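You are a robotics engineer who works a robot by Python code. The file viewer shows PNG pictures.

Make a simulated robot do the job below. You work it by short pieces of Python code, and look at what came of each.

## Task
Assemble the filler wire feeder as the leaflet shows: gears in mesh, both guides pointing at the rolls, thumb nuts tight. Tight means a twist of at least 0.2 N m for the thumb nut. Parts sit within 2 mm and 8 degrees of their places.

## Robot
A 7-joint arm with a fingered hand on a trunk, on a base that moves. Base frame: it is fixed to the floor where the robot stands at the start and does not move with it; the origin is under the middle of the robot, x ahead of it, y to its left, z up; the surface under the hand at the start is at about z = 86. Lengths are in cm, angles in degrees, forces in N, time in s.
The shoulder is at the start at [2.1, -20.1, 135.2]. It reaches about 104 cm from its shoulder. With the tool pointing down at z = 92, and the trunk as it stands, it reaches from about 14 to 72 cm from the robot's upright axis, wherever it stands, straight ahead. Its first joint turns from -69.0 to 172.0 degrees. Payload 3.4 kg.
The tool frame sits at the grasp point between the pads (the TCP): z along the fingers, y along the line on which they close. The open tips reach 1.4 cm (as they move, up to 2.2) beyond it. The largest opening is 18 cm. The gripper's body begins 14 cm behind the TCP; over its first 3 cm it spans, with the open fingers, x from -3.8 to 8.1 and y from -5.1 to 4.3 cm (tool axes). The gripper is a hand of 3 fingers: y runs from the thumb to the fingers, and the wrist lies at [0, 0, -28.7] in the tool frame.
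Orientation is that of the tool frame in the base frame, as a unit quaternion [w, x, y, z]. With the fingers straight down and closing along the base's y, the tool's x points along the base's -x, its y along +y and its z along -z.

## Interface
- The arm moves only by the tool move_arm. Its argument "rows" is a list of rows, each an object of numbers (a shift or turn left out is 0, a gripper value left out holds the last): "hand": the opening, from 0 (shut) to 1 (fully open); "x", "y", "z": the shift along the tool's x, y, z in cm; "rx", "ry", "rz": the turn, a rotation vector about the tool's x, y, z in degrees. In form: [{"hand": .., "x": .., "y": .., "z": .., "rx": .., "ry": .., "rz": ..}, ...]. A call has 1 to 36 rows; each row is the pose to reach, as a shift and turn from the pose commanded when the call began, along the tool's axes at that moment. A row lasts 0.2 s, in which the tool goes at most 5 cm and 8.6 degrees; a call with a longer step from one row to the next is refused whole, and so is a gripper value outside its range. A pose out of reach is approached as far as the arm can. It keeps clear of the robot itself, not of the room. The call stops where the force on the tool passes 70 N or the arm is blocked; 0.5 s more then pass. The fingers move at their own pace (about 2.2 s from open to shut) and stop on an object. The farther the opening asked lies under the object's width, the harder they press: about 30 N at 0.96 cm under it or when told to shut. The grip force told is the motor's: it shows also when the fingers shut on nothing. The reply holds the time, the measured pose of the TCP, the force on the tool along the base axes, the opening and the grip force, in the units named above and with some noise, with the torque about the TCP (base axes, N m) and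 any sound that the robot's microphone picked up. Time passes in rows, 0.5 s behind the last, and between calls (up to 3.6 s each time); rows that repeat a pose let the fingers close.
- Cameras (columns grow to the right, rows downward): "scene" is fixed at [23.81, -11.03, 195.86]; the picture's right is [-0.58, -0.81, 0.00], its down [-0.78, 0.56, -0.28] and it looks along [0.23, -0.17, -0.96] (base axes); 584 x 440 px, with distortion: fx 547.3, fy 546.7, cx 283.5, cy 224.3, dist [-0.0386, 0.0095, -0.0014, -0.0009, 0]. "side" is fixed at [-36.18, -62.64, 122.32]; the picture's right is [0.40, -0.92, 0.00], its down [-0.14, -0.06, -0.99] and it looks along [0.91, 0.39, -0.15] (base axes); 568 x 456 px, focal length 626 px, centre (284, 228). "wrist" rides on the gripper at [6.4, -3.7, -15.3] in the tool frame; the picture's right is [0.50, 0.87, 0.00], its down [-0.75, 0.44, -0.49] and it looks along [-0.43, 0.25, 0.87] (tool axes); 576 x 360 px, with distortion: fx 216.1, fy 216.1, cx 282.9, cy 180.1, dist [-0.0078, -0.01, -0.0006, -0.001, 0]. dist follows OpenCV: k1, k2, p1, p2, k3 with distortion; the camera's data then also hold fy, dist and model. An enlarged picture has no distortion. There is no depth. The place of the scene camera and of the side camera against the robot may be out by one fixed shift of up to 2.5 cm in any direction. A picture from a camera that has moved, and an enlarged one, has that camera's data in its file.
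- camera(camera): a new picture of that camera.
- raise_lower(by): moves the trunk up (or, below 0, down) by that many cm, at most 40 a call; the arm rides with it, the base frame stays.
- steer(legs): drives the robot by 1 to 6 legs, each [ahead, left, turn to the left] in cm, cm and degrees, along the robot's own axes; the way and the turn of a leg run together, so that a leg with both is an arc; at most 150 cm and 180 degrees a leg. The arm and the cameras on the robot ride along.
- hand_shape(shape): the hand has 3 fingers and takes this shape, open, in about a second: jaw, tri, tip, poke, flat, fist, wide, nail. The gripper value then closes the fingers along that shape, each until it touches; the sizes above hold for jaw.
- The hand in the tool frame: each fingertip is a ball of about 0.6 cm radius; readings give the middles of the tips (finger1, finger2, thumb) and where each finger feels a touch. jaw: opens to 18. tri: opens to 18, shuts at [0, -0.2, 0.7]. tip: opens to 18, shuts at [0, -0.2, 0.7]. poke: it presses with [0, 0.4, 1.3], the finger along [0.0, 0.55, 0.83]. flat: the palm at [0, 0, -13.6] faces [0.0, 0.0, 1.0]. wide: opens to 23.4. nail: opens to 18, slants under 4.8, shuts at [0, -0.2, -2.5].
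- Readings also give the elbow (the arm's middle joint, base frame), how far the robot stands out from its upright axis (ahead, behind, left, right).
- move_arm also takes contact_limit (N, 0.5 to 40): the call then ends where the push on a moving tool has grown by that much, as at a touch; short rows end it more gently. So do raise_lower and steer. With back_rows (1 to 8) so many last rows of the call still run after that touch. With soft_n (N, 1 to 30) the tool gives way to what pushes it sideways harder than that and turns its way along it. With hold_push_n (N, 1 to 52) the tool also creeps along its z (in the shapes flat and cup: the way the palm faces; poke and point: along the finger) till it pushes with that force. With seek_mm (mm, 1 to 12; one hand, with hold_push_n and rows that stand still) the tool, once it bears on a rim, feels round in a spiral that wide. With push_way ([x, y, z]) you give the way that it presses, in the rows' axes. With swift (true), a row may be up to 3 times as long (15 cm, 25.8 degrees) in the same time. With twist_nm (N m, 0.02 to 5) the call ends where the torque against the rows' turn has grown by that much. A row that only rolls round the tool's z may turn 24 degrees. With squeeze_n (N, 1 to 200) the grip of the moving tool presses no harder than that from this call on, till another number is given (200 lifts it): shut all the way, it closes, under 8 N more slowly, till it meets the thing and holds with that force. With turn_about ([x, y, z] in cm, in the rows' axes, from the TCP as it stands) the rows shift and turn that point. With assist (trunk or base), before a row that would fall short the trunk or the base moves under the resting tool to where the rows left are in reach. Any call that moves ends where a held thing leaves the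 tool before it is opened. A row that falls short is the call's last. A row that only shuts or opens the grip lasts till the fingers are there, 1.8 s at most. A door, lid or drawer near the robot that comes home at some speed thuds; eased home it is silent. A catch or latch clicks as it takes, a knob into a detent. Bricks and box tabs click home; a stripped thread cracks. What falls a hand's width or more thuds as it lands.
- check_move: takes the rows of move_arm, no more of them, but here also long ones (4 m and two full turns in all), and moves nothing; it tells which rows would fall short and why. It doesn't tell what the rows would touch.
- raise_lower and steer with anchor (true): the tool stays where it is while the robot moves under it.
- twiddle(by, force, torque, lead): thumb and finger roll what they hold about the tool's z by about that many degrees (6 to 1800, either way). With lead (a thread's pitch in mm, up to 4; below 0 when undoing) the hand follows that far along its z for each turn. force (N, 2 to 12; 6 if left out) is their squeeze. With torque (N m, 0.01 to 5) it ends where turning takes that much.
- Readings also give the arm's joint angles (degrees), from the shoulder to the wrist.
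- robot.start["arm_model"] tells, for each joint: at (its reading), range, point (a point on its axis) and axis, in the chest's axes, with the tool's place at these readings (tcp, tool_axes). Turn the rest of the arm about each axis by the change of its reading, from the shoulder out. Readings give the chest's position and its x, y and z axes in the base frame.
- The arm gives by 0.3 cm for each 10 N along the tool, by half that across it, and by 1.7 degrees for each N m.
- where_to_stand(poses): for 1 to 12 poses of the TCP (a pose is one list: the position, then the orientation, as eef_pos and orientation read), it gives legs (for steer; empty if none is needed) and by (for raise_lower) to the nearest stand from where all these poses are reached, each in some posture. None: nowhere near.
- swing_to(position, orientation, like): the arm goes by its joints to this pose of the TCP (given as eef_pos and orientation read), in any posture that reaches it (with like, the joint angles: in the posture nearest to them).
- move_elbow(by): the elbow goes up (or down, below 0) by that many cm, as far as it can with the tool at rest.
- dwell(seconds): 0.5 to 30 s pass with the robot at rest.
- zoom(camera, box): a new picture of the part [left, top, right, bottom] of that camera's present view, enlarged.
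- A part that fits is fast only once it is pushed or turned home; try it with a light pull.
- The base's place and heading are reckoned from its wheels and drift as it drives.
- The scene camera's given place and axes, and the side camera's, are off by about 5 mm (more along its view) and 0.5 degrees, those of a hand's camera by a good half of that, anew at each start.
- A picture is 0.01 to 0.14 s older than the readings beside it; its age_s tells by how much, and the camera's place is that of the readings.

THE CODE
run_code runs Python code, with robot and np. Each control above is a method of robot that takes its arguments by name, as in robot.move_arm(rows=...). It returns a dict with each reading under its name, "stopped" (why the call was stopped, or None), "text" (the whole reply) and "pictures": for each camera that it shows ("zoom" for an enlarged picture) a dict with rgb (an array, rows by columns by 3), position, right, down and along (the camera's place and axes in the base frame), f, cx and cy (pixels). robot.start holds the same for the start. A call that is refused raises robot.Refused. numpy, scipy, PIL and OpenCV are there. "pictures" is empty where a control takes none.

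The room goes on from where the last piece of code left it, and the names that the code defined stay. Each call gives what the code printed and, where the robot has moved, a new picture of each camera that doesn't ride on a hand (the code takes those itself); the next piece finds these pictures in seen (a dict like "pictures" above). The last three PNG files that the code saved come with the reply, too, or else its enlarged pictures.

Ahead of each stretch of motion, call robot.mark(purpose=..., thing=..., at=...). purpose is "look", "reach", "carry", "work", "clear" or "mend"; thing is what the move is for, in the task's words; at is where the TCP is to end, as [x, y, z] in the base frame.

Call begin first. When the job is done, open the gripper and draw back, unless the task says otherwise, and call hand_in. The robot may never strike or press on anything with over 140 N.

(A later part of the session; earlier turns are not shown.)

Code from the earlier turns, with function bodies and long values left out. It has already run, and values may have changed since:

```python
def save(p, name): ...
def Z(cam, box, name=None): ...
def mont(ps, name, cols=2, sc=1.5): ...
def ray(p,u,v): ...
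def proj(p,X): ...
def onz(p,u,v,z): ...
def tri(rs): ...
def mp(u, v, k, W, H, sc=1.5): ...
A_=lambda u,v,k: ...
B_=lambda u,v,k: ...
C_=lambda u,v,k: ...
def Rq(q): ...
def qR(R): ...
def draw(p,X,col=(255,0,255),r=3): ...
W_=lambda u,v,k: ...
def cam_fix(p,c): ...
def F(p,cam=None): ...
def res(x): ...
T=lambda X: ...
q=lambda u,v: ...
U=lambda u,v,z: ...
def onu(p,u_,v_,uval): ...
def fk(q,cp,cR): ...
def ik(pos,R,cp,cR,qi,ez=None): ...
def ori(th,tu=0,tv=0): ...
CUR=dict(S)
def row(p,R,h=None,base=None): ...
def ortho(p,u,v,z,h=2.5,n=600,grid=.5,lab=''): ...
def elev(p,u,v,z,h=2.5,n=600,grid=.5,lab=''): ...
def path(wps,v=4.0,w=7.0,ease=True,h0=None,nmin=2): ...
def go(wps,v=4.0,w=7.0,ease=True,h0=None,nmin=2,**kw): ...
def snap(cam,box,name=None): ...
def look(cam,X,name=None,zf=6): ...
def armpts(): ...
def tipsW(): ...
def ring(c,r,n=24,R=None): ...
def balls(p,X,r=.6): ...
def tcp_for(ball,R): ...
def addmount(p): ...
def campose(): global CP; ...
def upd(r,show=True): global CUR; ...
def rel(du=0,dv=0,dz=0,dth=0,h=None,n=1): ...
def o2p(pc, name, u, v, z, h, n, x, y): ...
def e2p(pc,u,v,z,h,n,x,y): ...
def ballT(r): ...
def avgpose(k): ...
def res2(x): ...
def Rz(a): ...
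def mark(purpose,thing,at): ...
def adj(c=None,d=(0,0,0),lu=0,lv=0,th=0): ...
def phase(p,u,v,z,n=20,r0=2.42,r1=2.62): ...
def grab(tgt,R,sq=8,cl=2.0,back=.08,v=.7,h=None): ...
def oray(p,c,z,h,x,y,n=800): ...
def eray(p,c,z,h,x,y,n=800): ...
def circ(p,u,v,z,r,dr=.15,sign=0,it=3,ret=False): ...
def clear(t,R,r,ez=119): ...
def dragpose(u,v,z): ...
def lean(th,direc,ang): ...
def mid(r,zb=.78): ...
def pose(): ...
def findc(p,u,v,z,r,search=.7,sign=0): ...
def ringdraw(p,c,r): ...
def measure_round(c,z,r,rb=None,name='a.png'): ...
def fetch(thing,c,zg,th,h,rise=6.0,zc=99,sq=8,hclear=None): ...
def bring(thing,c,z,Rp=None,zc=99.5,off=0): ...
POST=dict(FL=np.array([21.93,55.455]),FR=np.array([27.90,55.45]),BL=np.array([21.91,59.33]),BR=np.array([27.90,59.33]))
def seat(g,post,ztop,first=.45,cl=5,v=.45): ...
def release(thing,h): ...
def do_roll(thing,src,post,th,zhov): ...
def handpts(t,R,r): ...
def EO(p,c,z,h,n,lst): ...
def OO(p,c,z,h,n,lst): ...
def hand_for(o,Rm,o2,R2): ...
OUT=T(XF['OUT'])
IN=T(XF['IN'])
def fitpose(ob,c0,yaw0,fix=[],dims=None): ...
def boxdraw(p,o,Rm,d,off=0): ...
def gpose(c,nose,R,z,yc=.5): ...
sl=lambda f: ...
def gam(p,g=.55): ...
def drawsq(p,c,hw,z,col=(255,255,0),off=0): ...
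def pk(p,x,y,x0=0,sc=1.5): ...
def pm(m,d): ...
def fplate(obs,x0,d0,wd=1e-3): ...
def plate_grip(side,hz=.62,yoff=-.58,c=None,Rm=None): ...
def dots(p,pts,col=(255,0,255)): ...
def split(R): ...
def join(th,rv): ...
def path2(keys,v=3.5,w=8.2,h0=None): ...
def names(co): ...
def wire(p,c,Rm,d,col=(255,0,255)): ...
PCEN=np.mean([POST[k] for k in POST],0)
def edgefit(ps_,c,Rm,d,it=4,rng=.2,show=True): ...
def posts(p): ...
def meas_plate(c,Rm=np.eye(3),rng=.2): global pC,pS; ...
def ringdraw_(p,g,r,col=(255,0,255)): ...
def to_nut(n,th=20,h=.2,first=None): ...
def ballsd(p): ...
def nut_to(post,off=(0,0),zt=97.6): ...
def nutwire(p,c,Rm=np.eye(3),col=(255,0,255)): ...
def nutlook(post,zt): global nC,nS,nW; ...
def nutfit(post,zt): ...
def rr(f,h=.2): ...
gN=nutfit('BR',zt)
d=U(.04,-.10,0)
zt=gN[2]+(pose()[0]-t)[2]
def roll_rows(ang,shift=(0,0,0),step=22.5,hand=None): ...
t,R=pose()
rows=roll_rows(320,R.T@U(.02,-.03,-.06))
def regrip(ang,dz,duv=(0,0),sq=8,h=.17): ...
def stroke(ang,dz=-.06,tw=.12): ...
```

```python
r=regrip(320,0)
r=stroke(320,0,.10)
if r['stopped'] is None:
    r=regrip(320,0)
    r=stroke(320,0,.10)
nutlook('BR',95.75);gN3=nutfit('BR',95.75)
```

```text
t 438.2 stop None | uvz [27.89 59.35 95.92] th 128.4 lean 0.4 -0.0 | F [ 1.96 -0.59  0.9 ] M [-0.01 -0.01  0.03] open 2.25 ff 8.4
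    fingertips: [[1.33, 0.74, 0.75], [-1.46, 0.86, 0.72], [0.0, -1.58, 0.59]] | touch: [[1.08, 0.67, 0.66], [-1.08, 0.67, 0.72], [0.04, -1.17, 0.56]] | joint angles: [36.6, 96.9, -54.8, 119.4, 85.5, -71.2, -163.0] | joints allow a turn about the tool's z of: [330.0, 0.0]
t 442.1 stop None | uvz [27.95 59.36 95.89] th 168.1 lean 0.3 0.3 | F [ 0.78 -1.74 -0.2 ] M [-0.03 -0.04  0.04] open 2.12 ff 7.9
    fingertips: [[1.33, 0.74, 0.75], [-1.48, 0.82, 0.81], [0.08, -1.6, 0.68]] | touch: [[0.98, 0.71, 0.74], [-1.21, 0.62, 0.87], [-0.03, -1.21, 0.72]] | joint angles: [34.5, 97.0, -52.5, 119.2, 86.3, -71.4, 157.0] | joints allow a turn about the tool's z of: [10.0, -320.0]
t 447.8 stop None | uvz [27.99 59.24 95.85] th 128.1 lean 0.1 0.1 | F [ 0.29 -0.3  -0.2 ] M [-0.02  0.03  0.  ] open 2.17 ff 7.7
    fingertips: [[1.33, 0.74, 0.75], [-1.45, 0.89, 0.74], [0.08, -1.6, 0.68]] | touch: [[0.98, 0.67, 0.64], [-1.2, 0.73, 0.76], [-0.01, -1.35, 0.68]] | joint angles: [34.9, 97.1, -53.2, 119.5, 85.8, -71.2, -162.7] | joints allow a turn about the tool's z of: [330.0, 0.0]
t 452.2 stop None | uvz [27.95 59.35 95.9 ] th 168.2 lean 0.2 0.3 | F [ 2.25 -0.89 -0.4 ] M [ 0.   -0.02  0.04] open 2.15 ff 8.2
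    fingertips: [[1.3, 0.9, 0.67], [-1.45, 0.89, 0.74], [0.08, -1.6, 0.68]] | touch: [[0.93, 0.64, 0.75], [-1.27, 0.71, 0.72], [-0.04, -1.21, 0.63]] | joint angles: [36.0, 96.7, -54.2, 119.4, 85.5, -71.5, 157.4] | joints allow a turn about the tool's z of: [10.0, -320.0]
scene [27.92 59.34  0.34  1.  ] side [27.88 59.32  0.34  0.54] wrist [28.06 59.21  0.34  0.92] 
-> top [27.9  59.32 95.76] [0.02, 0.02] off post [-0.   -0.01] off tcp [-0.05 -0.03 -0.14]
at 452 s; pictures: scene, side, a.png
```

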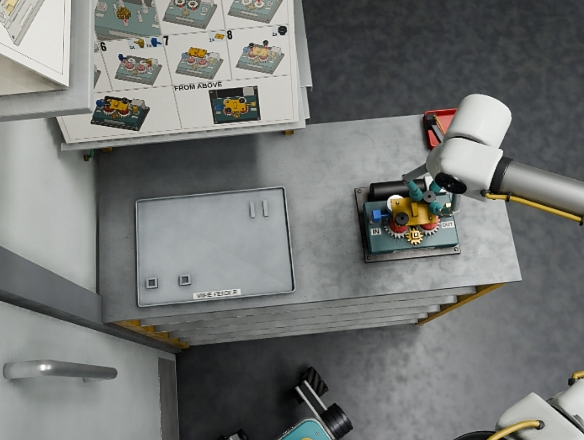

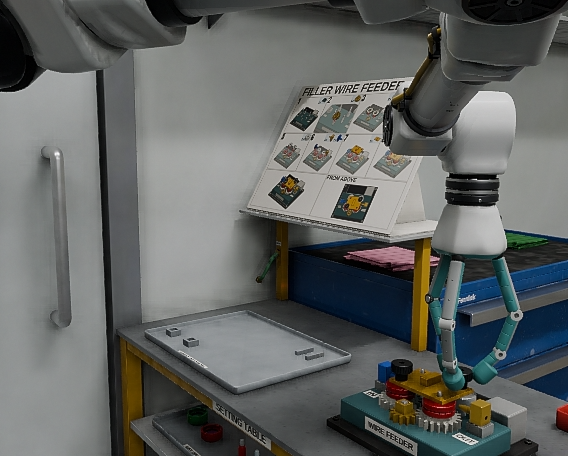

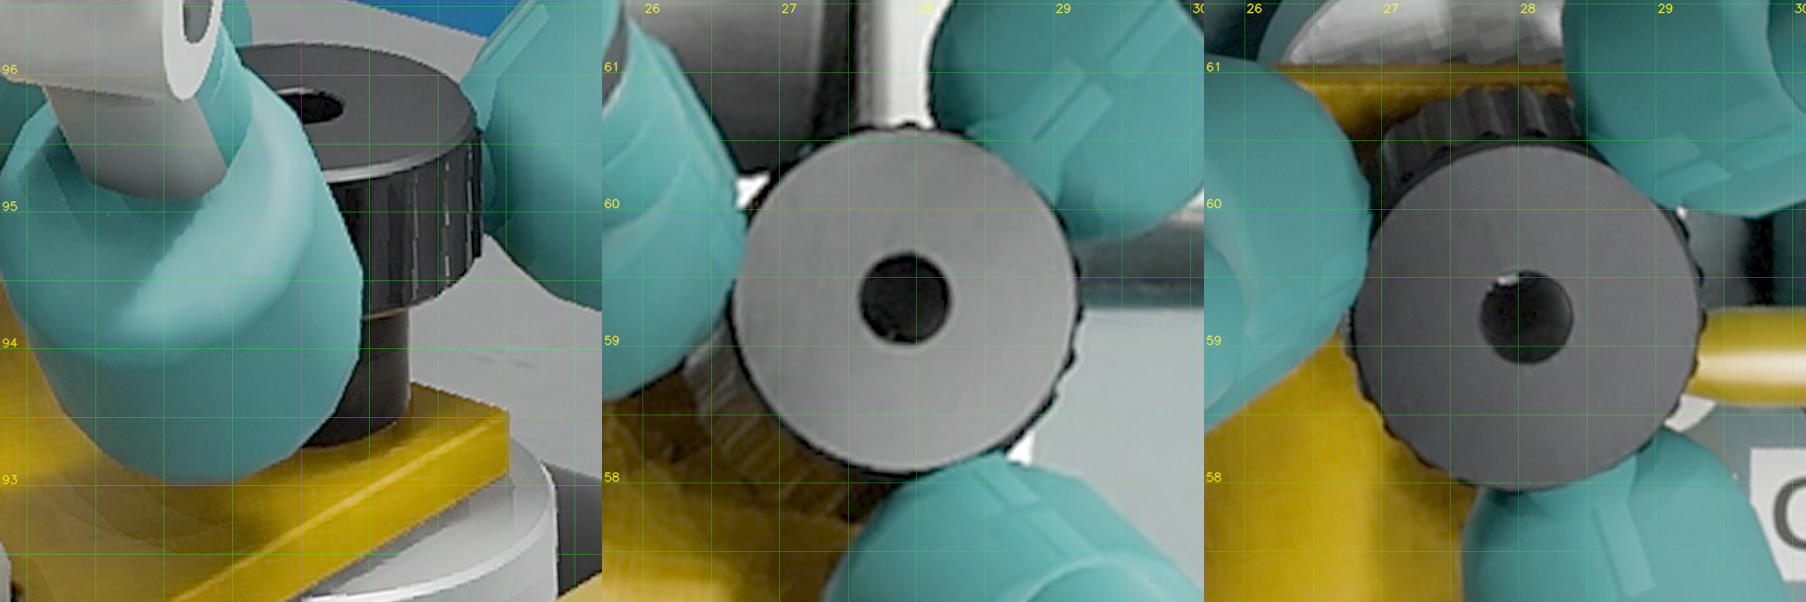

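```python
t,R=pose();rows=[{'hand':.17}]+roll_rows(-320)
rows[-1]['z']=.18;rows+=[dict(rows[-1],hand=0.0)]*3
r=upd(robot.move_arm(rows=rows,squeeze_n=22))
w0=look('wrist',U(*POST['BR'],95.75),None,5)
cw_=findc(w0,*POST['BR'],95.75,.335,.45);print(cw_,'nut - tcp',cw_[:2]-T(pose()[0])[:2])
ok=np.abs(np.array(CUR['fingertips'])[:,2]-.68).max()<.2 and np.ptp(np.linalg.norm(np.array(CUR['fingertips'])[:,:2],axis=1))<.45
print(ok)
if ok: r=upd(robot.move_arm(rows=[{'rz':7.5*i-3,'z':round(.0012*i,3)} for i in range(1,37)],twist_nm=.10))
nutlook('BR',95.7)
```

```text
t 458.8 stop None | uvz [27.94 59.34 95.89] th 128.1 lean 0.4 0.3 | F [-1.26  1.58 -1.  ] M [-0.03  0.03 -0.02] open 2.4 ff 16.4
    mean force: [0.41, 0.31, 0.04] | fingertips: [[1.44, 0.81, 0.65], [-1.51, 0.8, 0.69], [0.1, -1.51, 0.55]] | touch: [[1.08, 0.69, 0.61], [-1.2, 0.7, 0.71], [0.01, -1.24, 0.65]] | joint angles: [35.5, 96.9, -53.9, 119.1, 85.9, -71.1, -163.0] | joints allow a turn about the tool's z of: [330.0, 0.0]
[27.99 59.18  0.34  0.9 ] nut - tcp [ 0.05 -0.16]
True
t 465.6 stop stopped in row 28: the torque grew by the amount asked; the commanded pose is now the measured one | uvz [28.   59.35 95.82] th -69.5 lean 0.3 0.1 | F [-0.69 -1.79  1.  ] M [0.02 0.01 0.05] open 2.41 ff 21.7
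    fingertips: [[1.44, 0.73, 0.57], [-1.42, 0.78, 0.64], [-0.04, -1.59, 0.61]] | touch: [[1.12, 0.49, 0.54], [-1.12, 0.72, 0.57], [-0.04, -1.27, 0.61]] | joint angles: [38.0, 96.5, -56.8, 119.0, 85.3, -70.9, 34.7] | joints allow a turn about the tool's z of: [130.0, -200.0] | stopped in row 28: the torque grew by the amount asked; the commanded pose is now the measured one
at 466 s; pictures: scene, side, a.png
```

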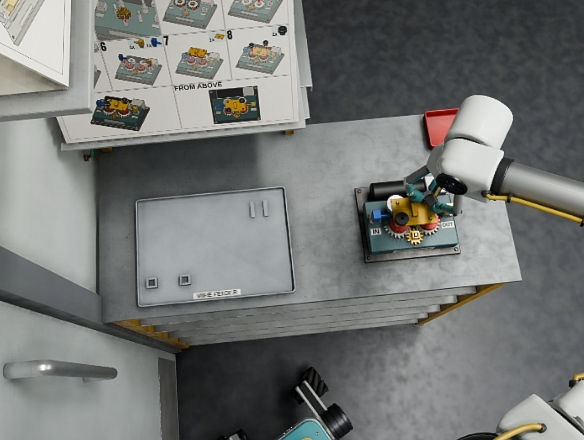

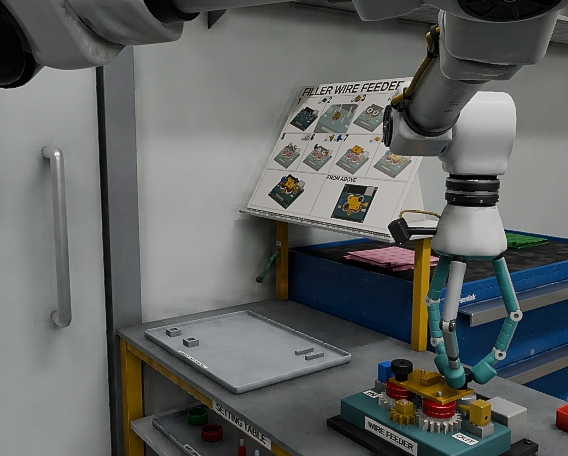

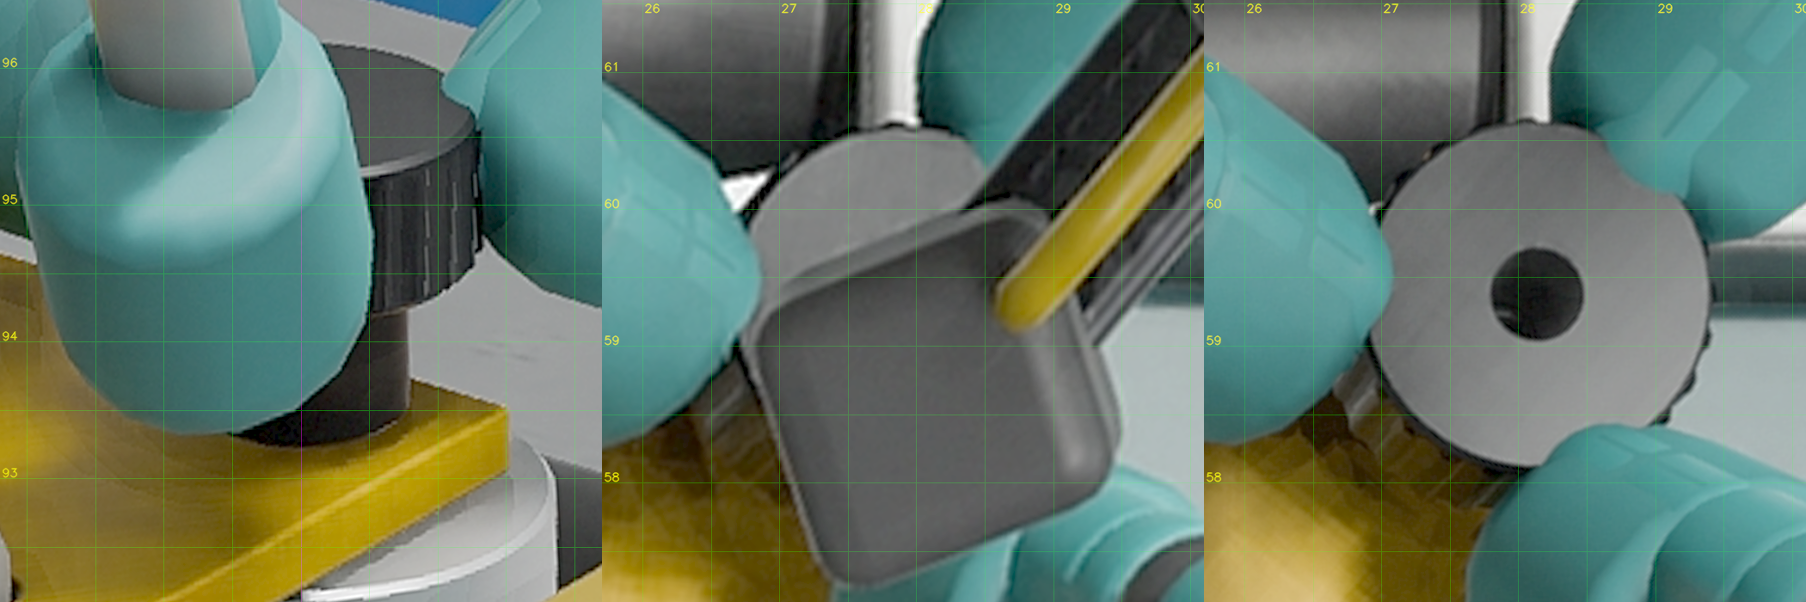

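```python
s0=look('side',U(*POST['BR'],95));w0=look('wrist',U(*POST['BR'],95.7),None,5)
r=upd(robot.move_arm(rows=[{'rz':1.5*i} for i in range(1,31)],twist_nm=.23))
w1=look('wrist',U(*POST['BR'],95.7),None,5);s1=look('side',U(*POST['BR'],95))
mont([gam(ortho(w0,*POST['BR'],95.7,1.9,700),.5),gam(ortho(w1,*POST['BR'],95.7,1.9,700),.5),gam(elev(s0,*POST['BR'],95,1.9,700),.45),gam(elev(s1,*POST['BR'],95,1.9,700),.45)],'a.png',2,1)
```

```text
t 471.9 stop None | uvz [27.97 59.33 95.76] th -114.0 lean 0.2 0.2 | F [-1.19 -1.73 -0.5 ] M [-0.06  0.01  0.24] open 2.4 ff 22.2
    fingertips: [[1.44, 0.73, 0.57], [-1.42, 0.78, 0.64], [-0.04, -1.59, 0.61]] | touch: [[1.05, 0.52, 0.62], [-1.16, 0.56, 0.59], [-0.06, -1.25, 0.55]] | joint angles: [37.3, 96.5, -56.0, 119.1, 85.2, -71.0, 79.3] | joints allow a turn about the tool's z of: [90.0, -250.0]
at 472 s; pictures: scene, side, a.png
```

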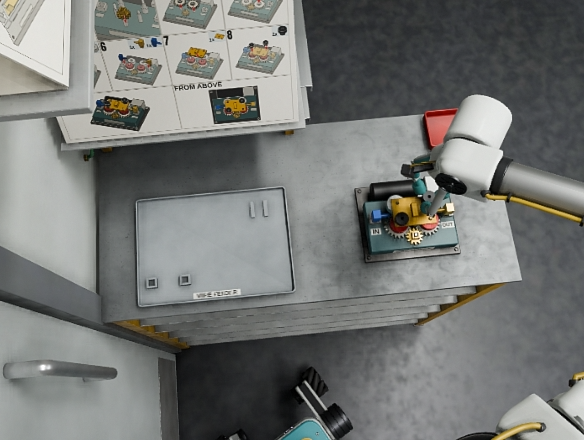

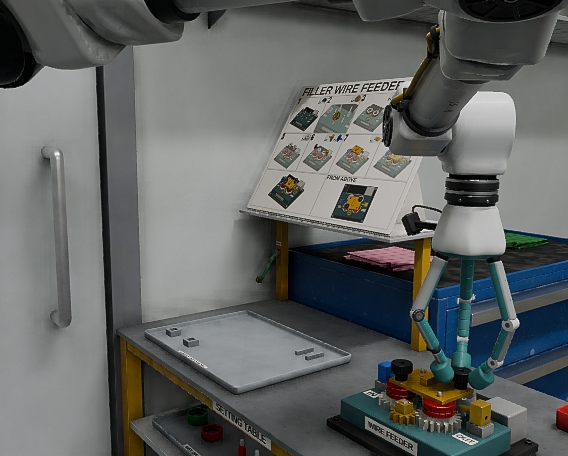

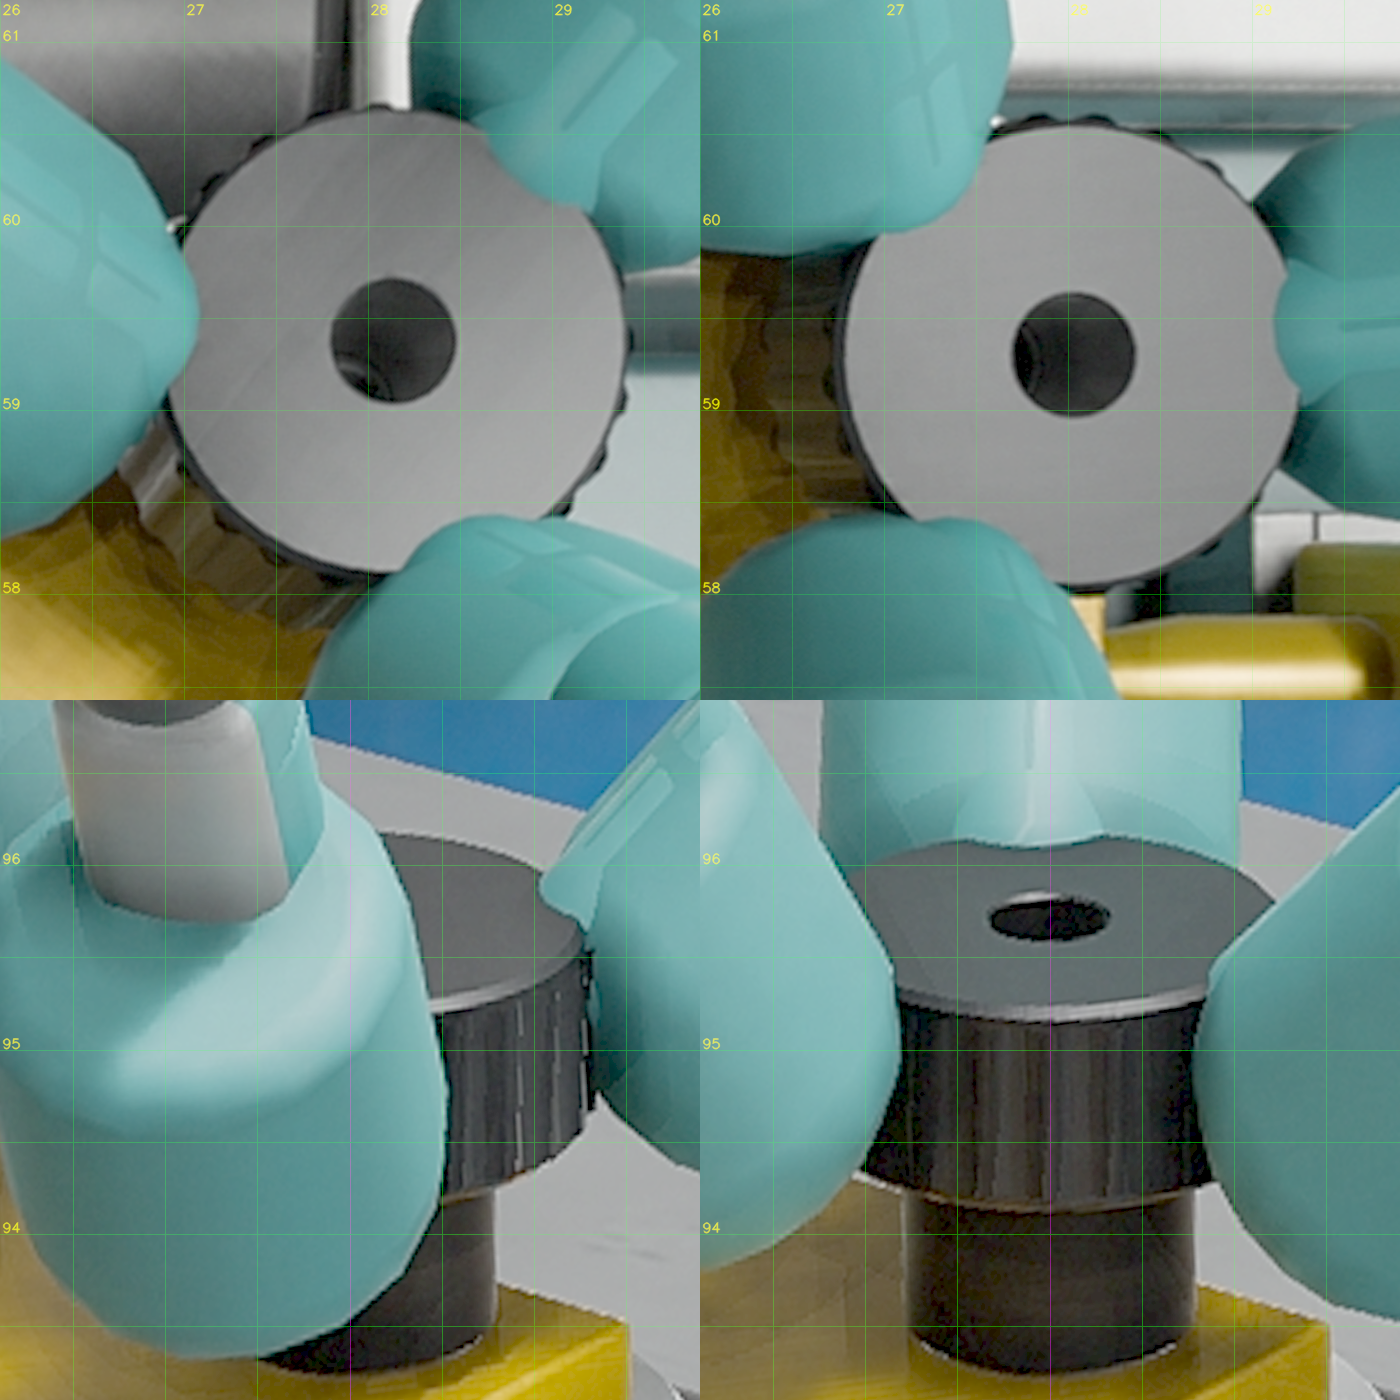

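```python
r=upd(robot.move_arm(rows=[{'rz':1.5*i} for i in range(1,9)],twist_nm=.07))
s2=look('side',U(*POST['BR'],95))
mont([gam(elev(s1,*POST['BR'],95,1.9,700),.45),gam(elev(s2,*POST['BR'],95,1.9,700),.45)],'a.png',2,1)
```

```text
t 473.9 stop None | uvz [27.91 59.29 95.77] th -126.2 lean 0.2 0.2 | F [-1.08  0.07  1.9 ] M [ 0.01 -0.03  0.29] open 2.38 ff 22.0
    fingertips: [[1.44, 0.73, 0.57], [-1.42, 0.77, 0.73], [0.01, -1.44, 0.6]] | touch: [[1.06, 0.58, 0.55], [-1.05, 0.59, 0.74], [-0.02, -1.16, 0.59]] | joint angles: [37.1, 96.5, -55.9, 119.1, 85.3, -71.0, 91.4] | joints allow a turn about the tool's z of: [80.0, -260.0]
at 474 s; pictures: scene, side, a.png
```

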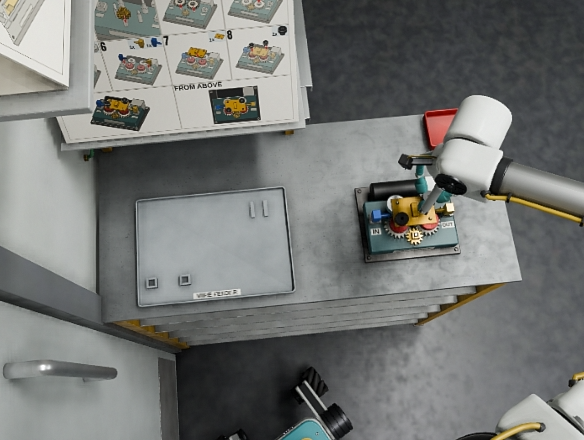

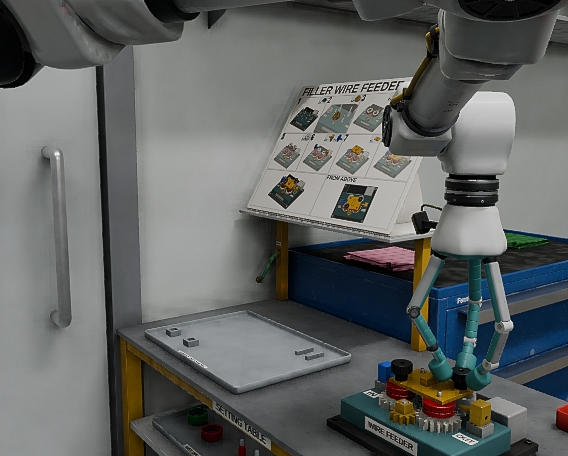

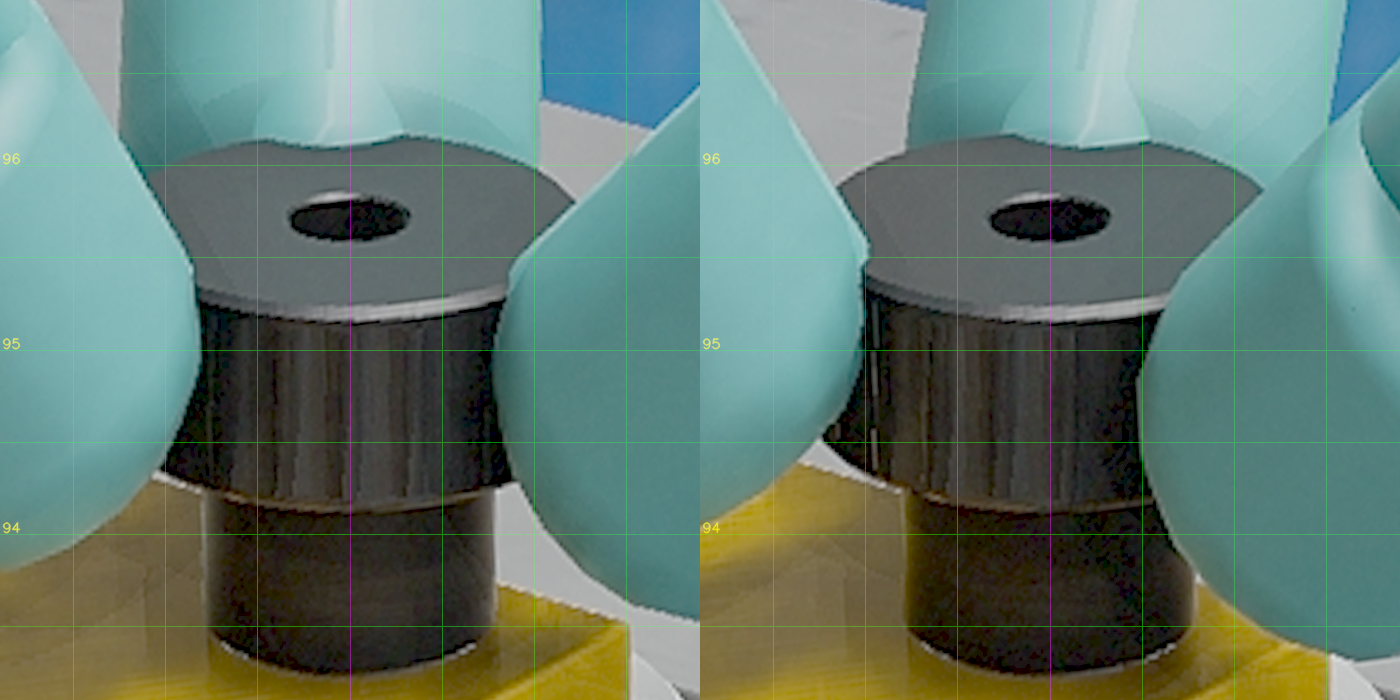

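```python
t,R=pose();end=np.array([31.5,57.5,109.]);mark('clear','thumb nut',U(*end))
r=upd(robot.move_arm(rows=[{'rz':-3},{'rz':-3,'hand':.19}],squeeze_n=8))
t,R=pose();th0,rv0=split(R);c0=T(t)
keys=[(c0,th0,rv0,.19),(c0+[0,0,2.2],th0,rv0,.19),(c0+[.6,-.3,5.5],th0,rv0,.35),(end,th0,rv0,1.0)]
rows,_=path2(keys,v=2.5);print(robot.check_move(rows=rows)['text'][:200])
r=upd(robot.move_arm(rows=rows))
a=look('scene',U(24.9,56.5,93),None,5);b=look('side',U(24.9,56.5,92.5),None,3.6);c=look('wrist',U(24.9,56.5,93),None,2.6)
d_=look('scene',U(-7,75,110.5),None,6)
mont([a,b,c,d_],'a.png',2,1.55)
```

```text
t 475.4 stop None | uvz [28.01 59.09 95.7 ] th -123.7 lean 0.2 0.4 | F [-0.01  0.22 -0.2 ] M [-0.    0.02  0.02] open 3.38 ff 0.1
    fingertips: [[1.94, 1.08, 0.69], [-2.01, 1.09, 0.72], [0.04, -2.31, 0.67]] | joint angles: [36.9, 96.6, -55.8, 119.2, 85.3, -71.0, 89.0] | joints allow a turn about the tool's z of: [80.0, -260.0]
every row is in reach
fingertips at the last pose, as now bent (base frame): [[36.3, -56.2, 108.3], [32.7, -58.0, 108.3], [33.0, -54.1, 108.3]]
t 479.0 stop None | uvz [ 31.56  57.59 108.91] th -123.7 lean 0.2 0.5 | F [0.17 0.1  0.2 ] M [-0.01 -0.03  0.01] open 18.01 ff 0.1
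    fingertips: [[8.38, 4.83, 0.63], [-8.29, 4.89, 0.81], [-0.02, -9.72, 0.71]] | joint angles: [45.4, 107.0, -47.6, 121.7, 99.5, -82.8, 82.7] | joints allow a turn about the tool's z of: [90.0, -250.0]
at 479 s; pictures: scene, side, a.png
```

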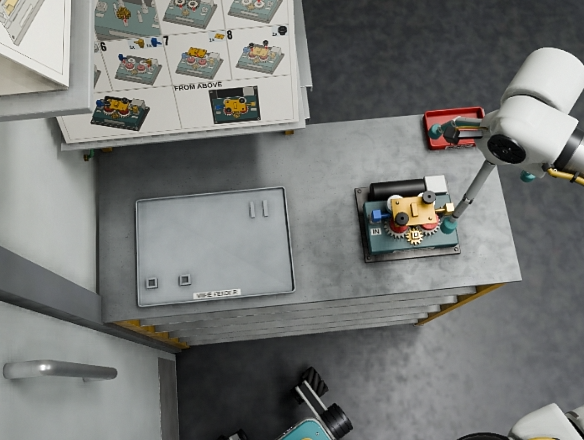

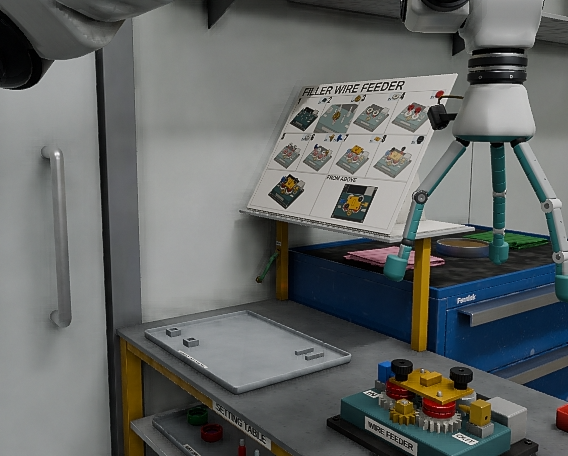

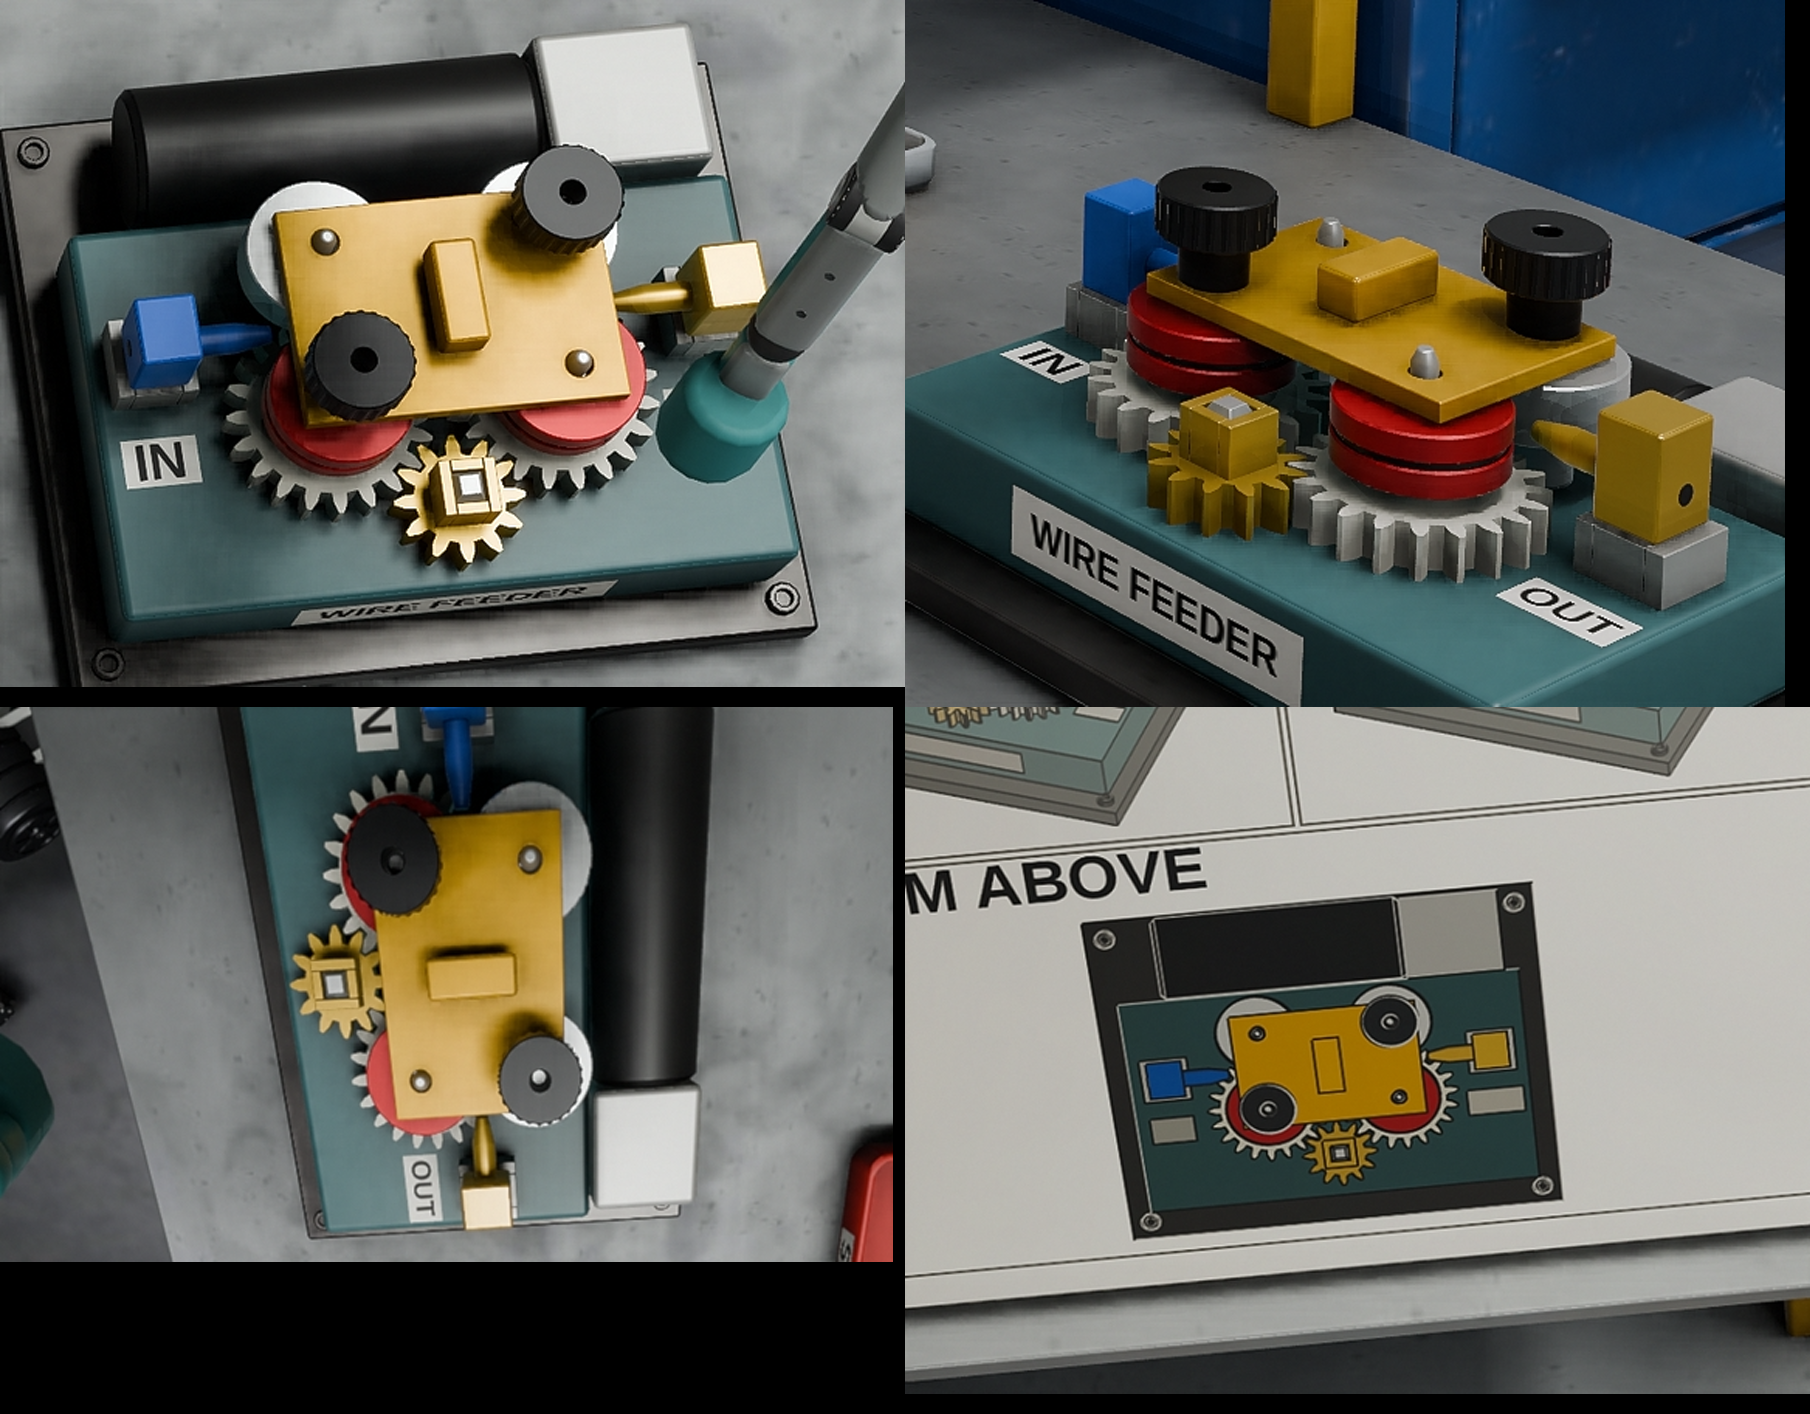

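```python
tl=[]
for k in ('FL','BR'):
    X=U(*POST[k],95.7);nS=look('side',X-[0,0,1]);nC=look('scene',X);nW=look('wrist',X,None,4);nutfit(k,95.7);tl.append(gam(elev(nS,*POST[k],94.5,2.2,450),.6))
for c_ in (IN,OUT):
    tl.append(gam(elev(look('side',U(c_[0],c_[1],92.3)),c_[0],c_[1],92.3,2.6,450),.7))
mont(tl,'b.png',4,1)
c3,R3=meas_plate([PCEN[0],PCEN[1],93.52])
mont([robot.start['pictures']['scene'],snap('scene',None),robot.start['pictures']['side'],snap('side',None)],'a.png',2,1.3)
```

```text
scene [21.95 55.47  0.34  1.  ] side [21.93 55.42  0.33  0.8 ] wrist [22.05 55.35  0.33  0.7 ] 
-> top [21.93 55.45 95.7 ] [0.02, 0.02] off post [ 0.   -0.01] off tcp [ -9.62  -2.14 -13.21]
scene [27.91 59.34  0.34  1.  ] side [27.9  59.32  0.32  0.79] wrist [28.04 59.25  0.33  0.77] 
-> top [27.9  59.33 95.7 ] [0.01, 0.01] off post [0. 0.] off tcp [ -3.65   1.74 -13.2 ]
c [24.96 57.39 93.51] yaw -0.27 lean u 0.10 v -0.56 n 224 inl 0.79
FL [ 0.04  0.01 93.04]
FR [ 0.04 -0.01 93.03]
BL [ 0.08  0.02 93.08]
BR [ 0.06 -0.01 93.06]
at 479 s; pictures: b.png, a.png
```

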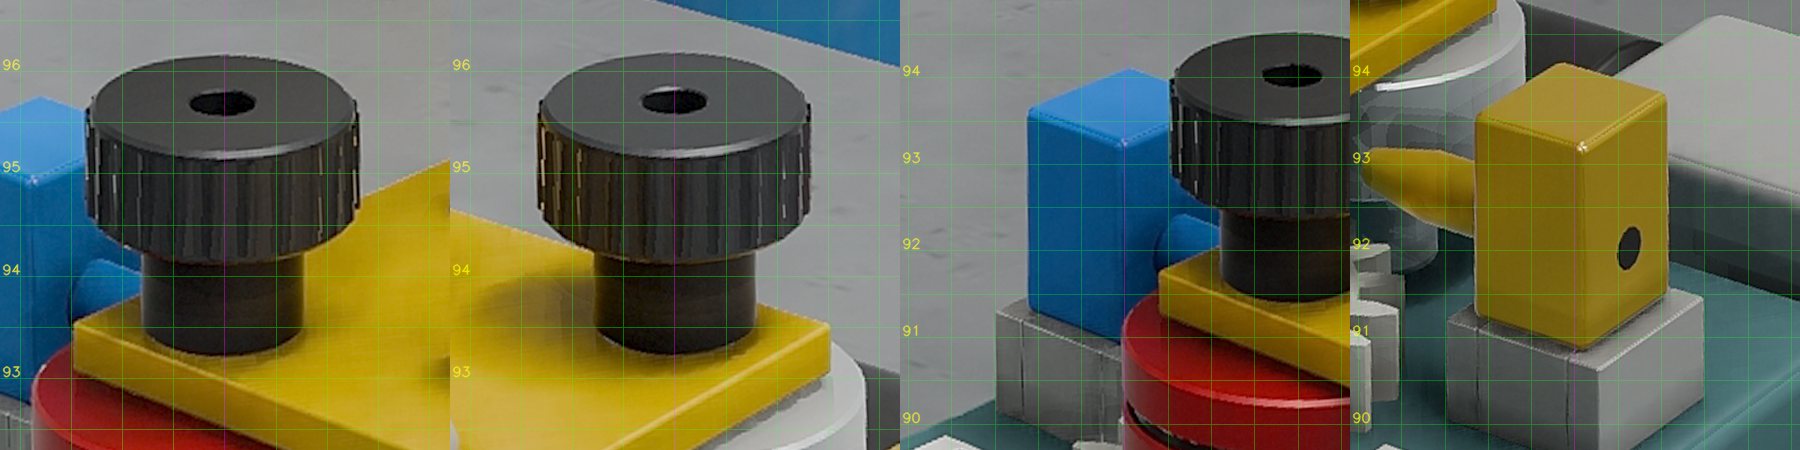

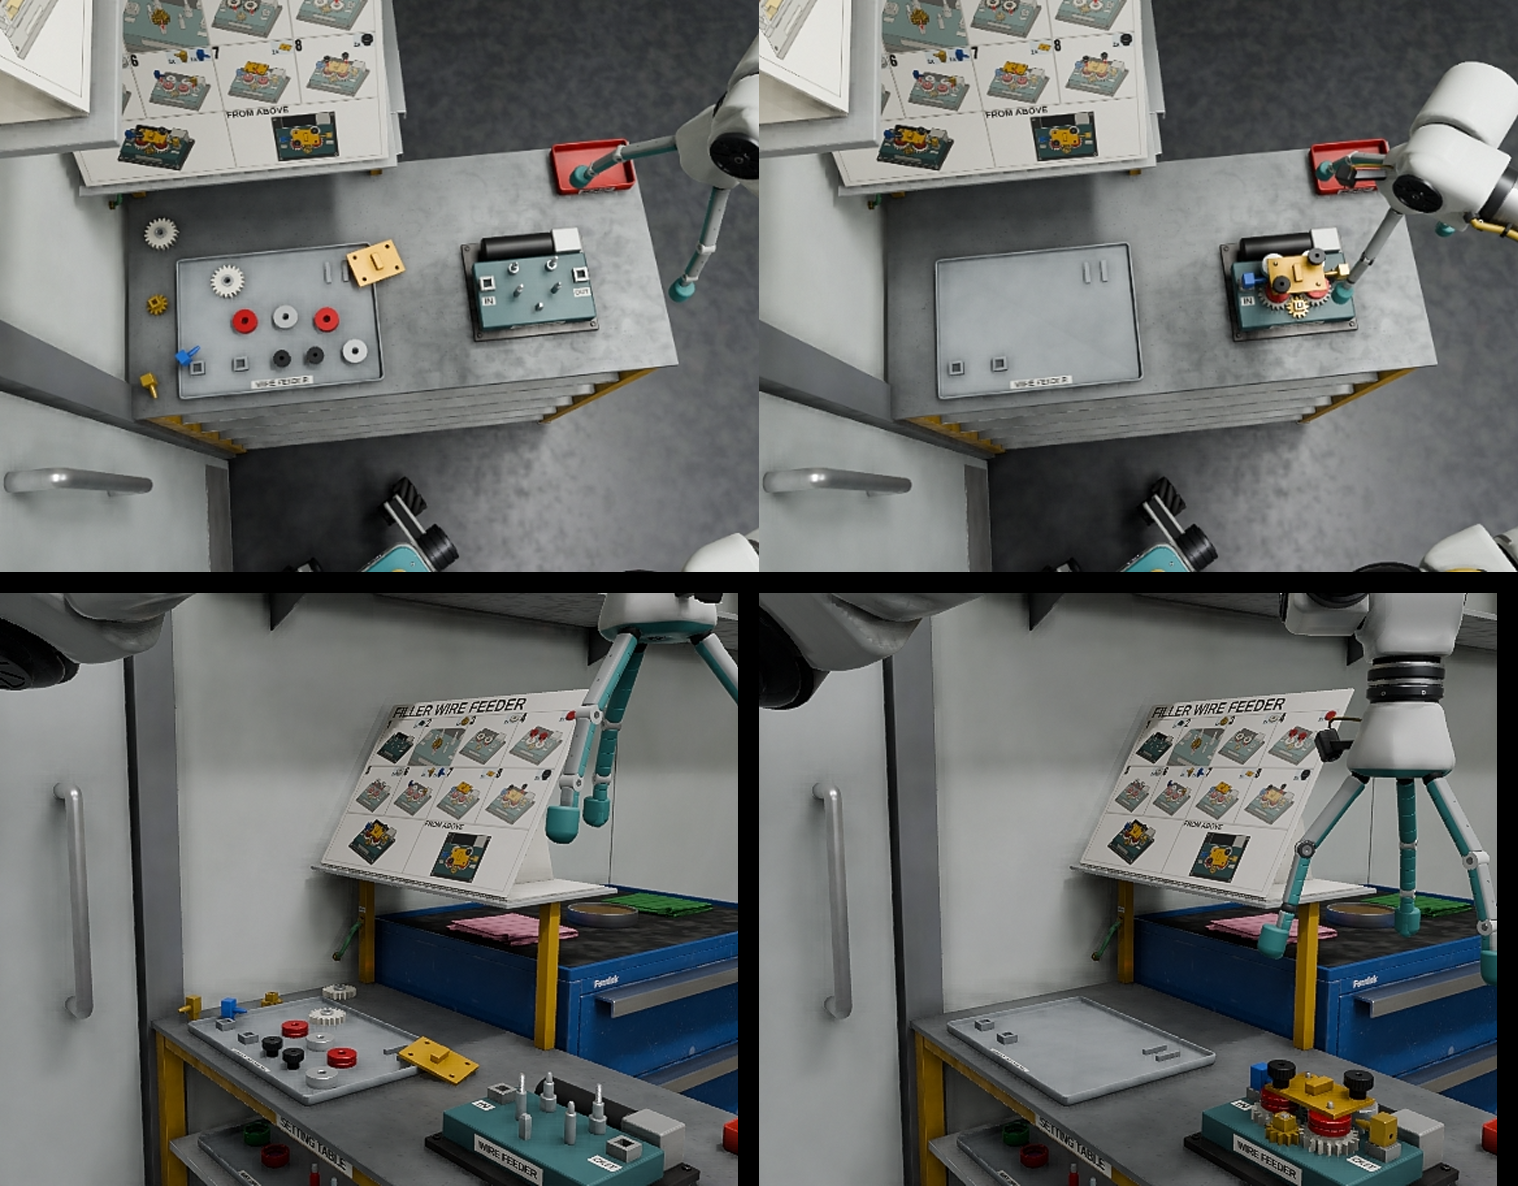

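Request:
hand_in()

```text
Handed in.
```

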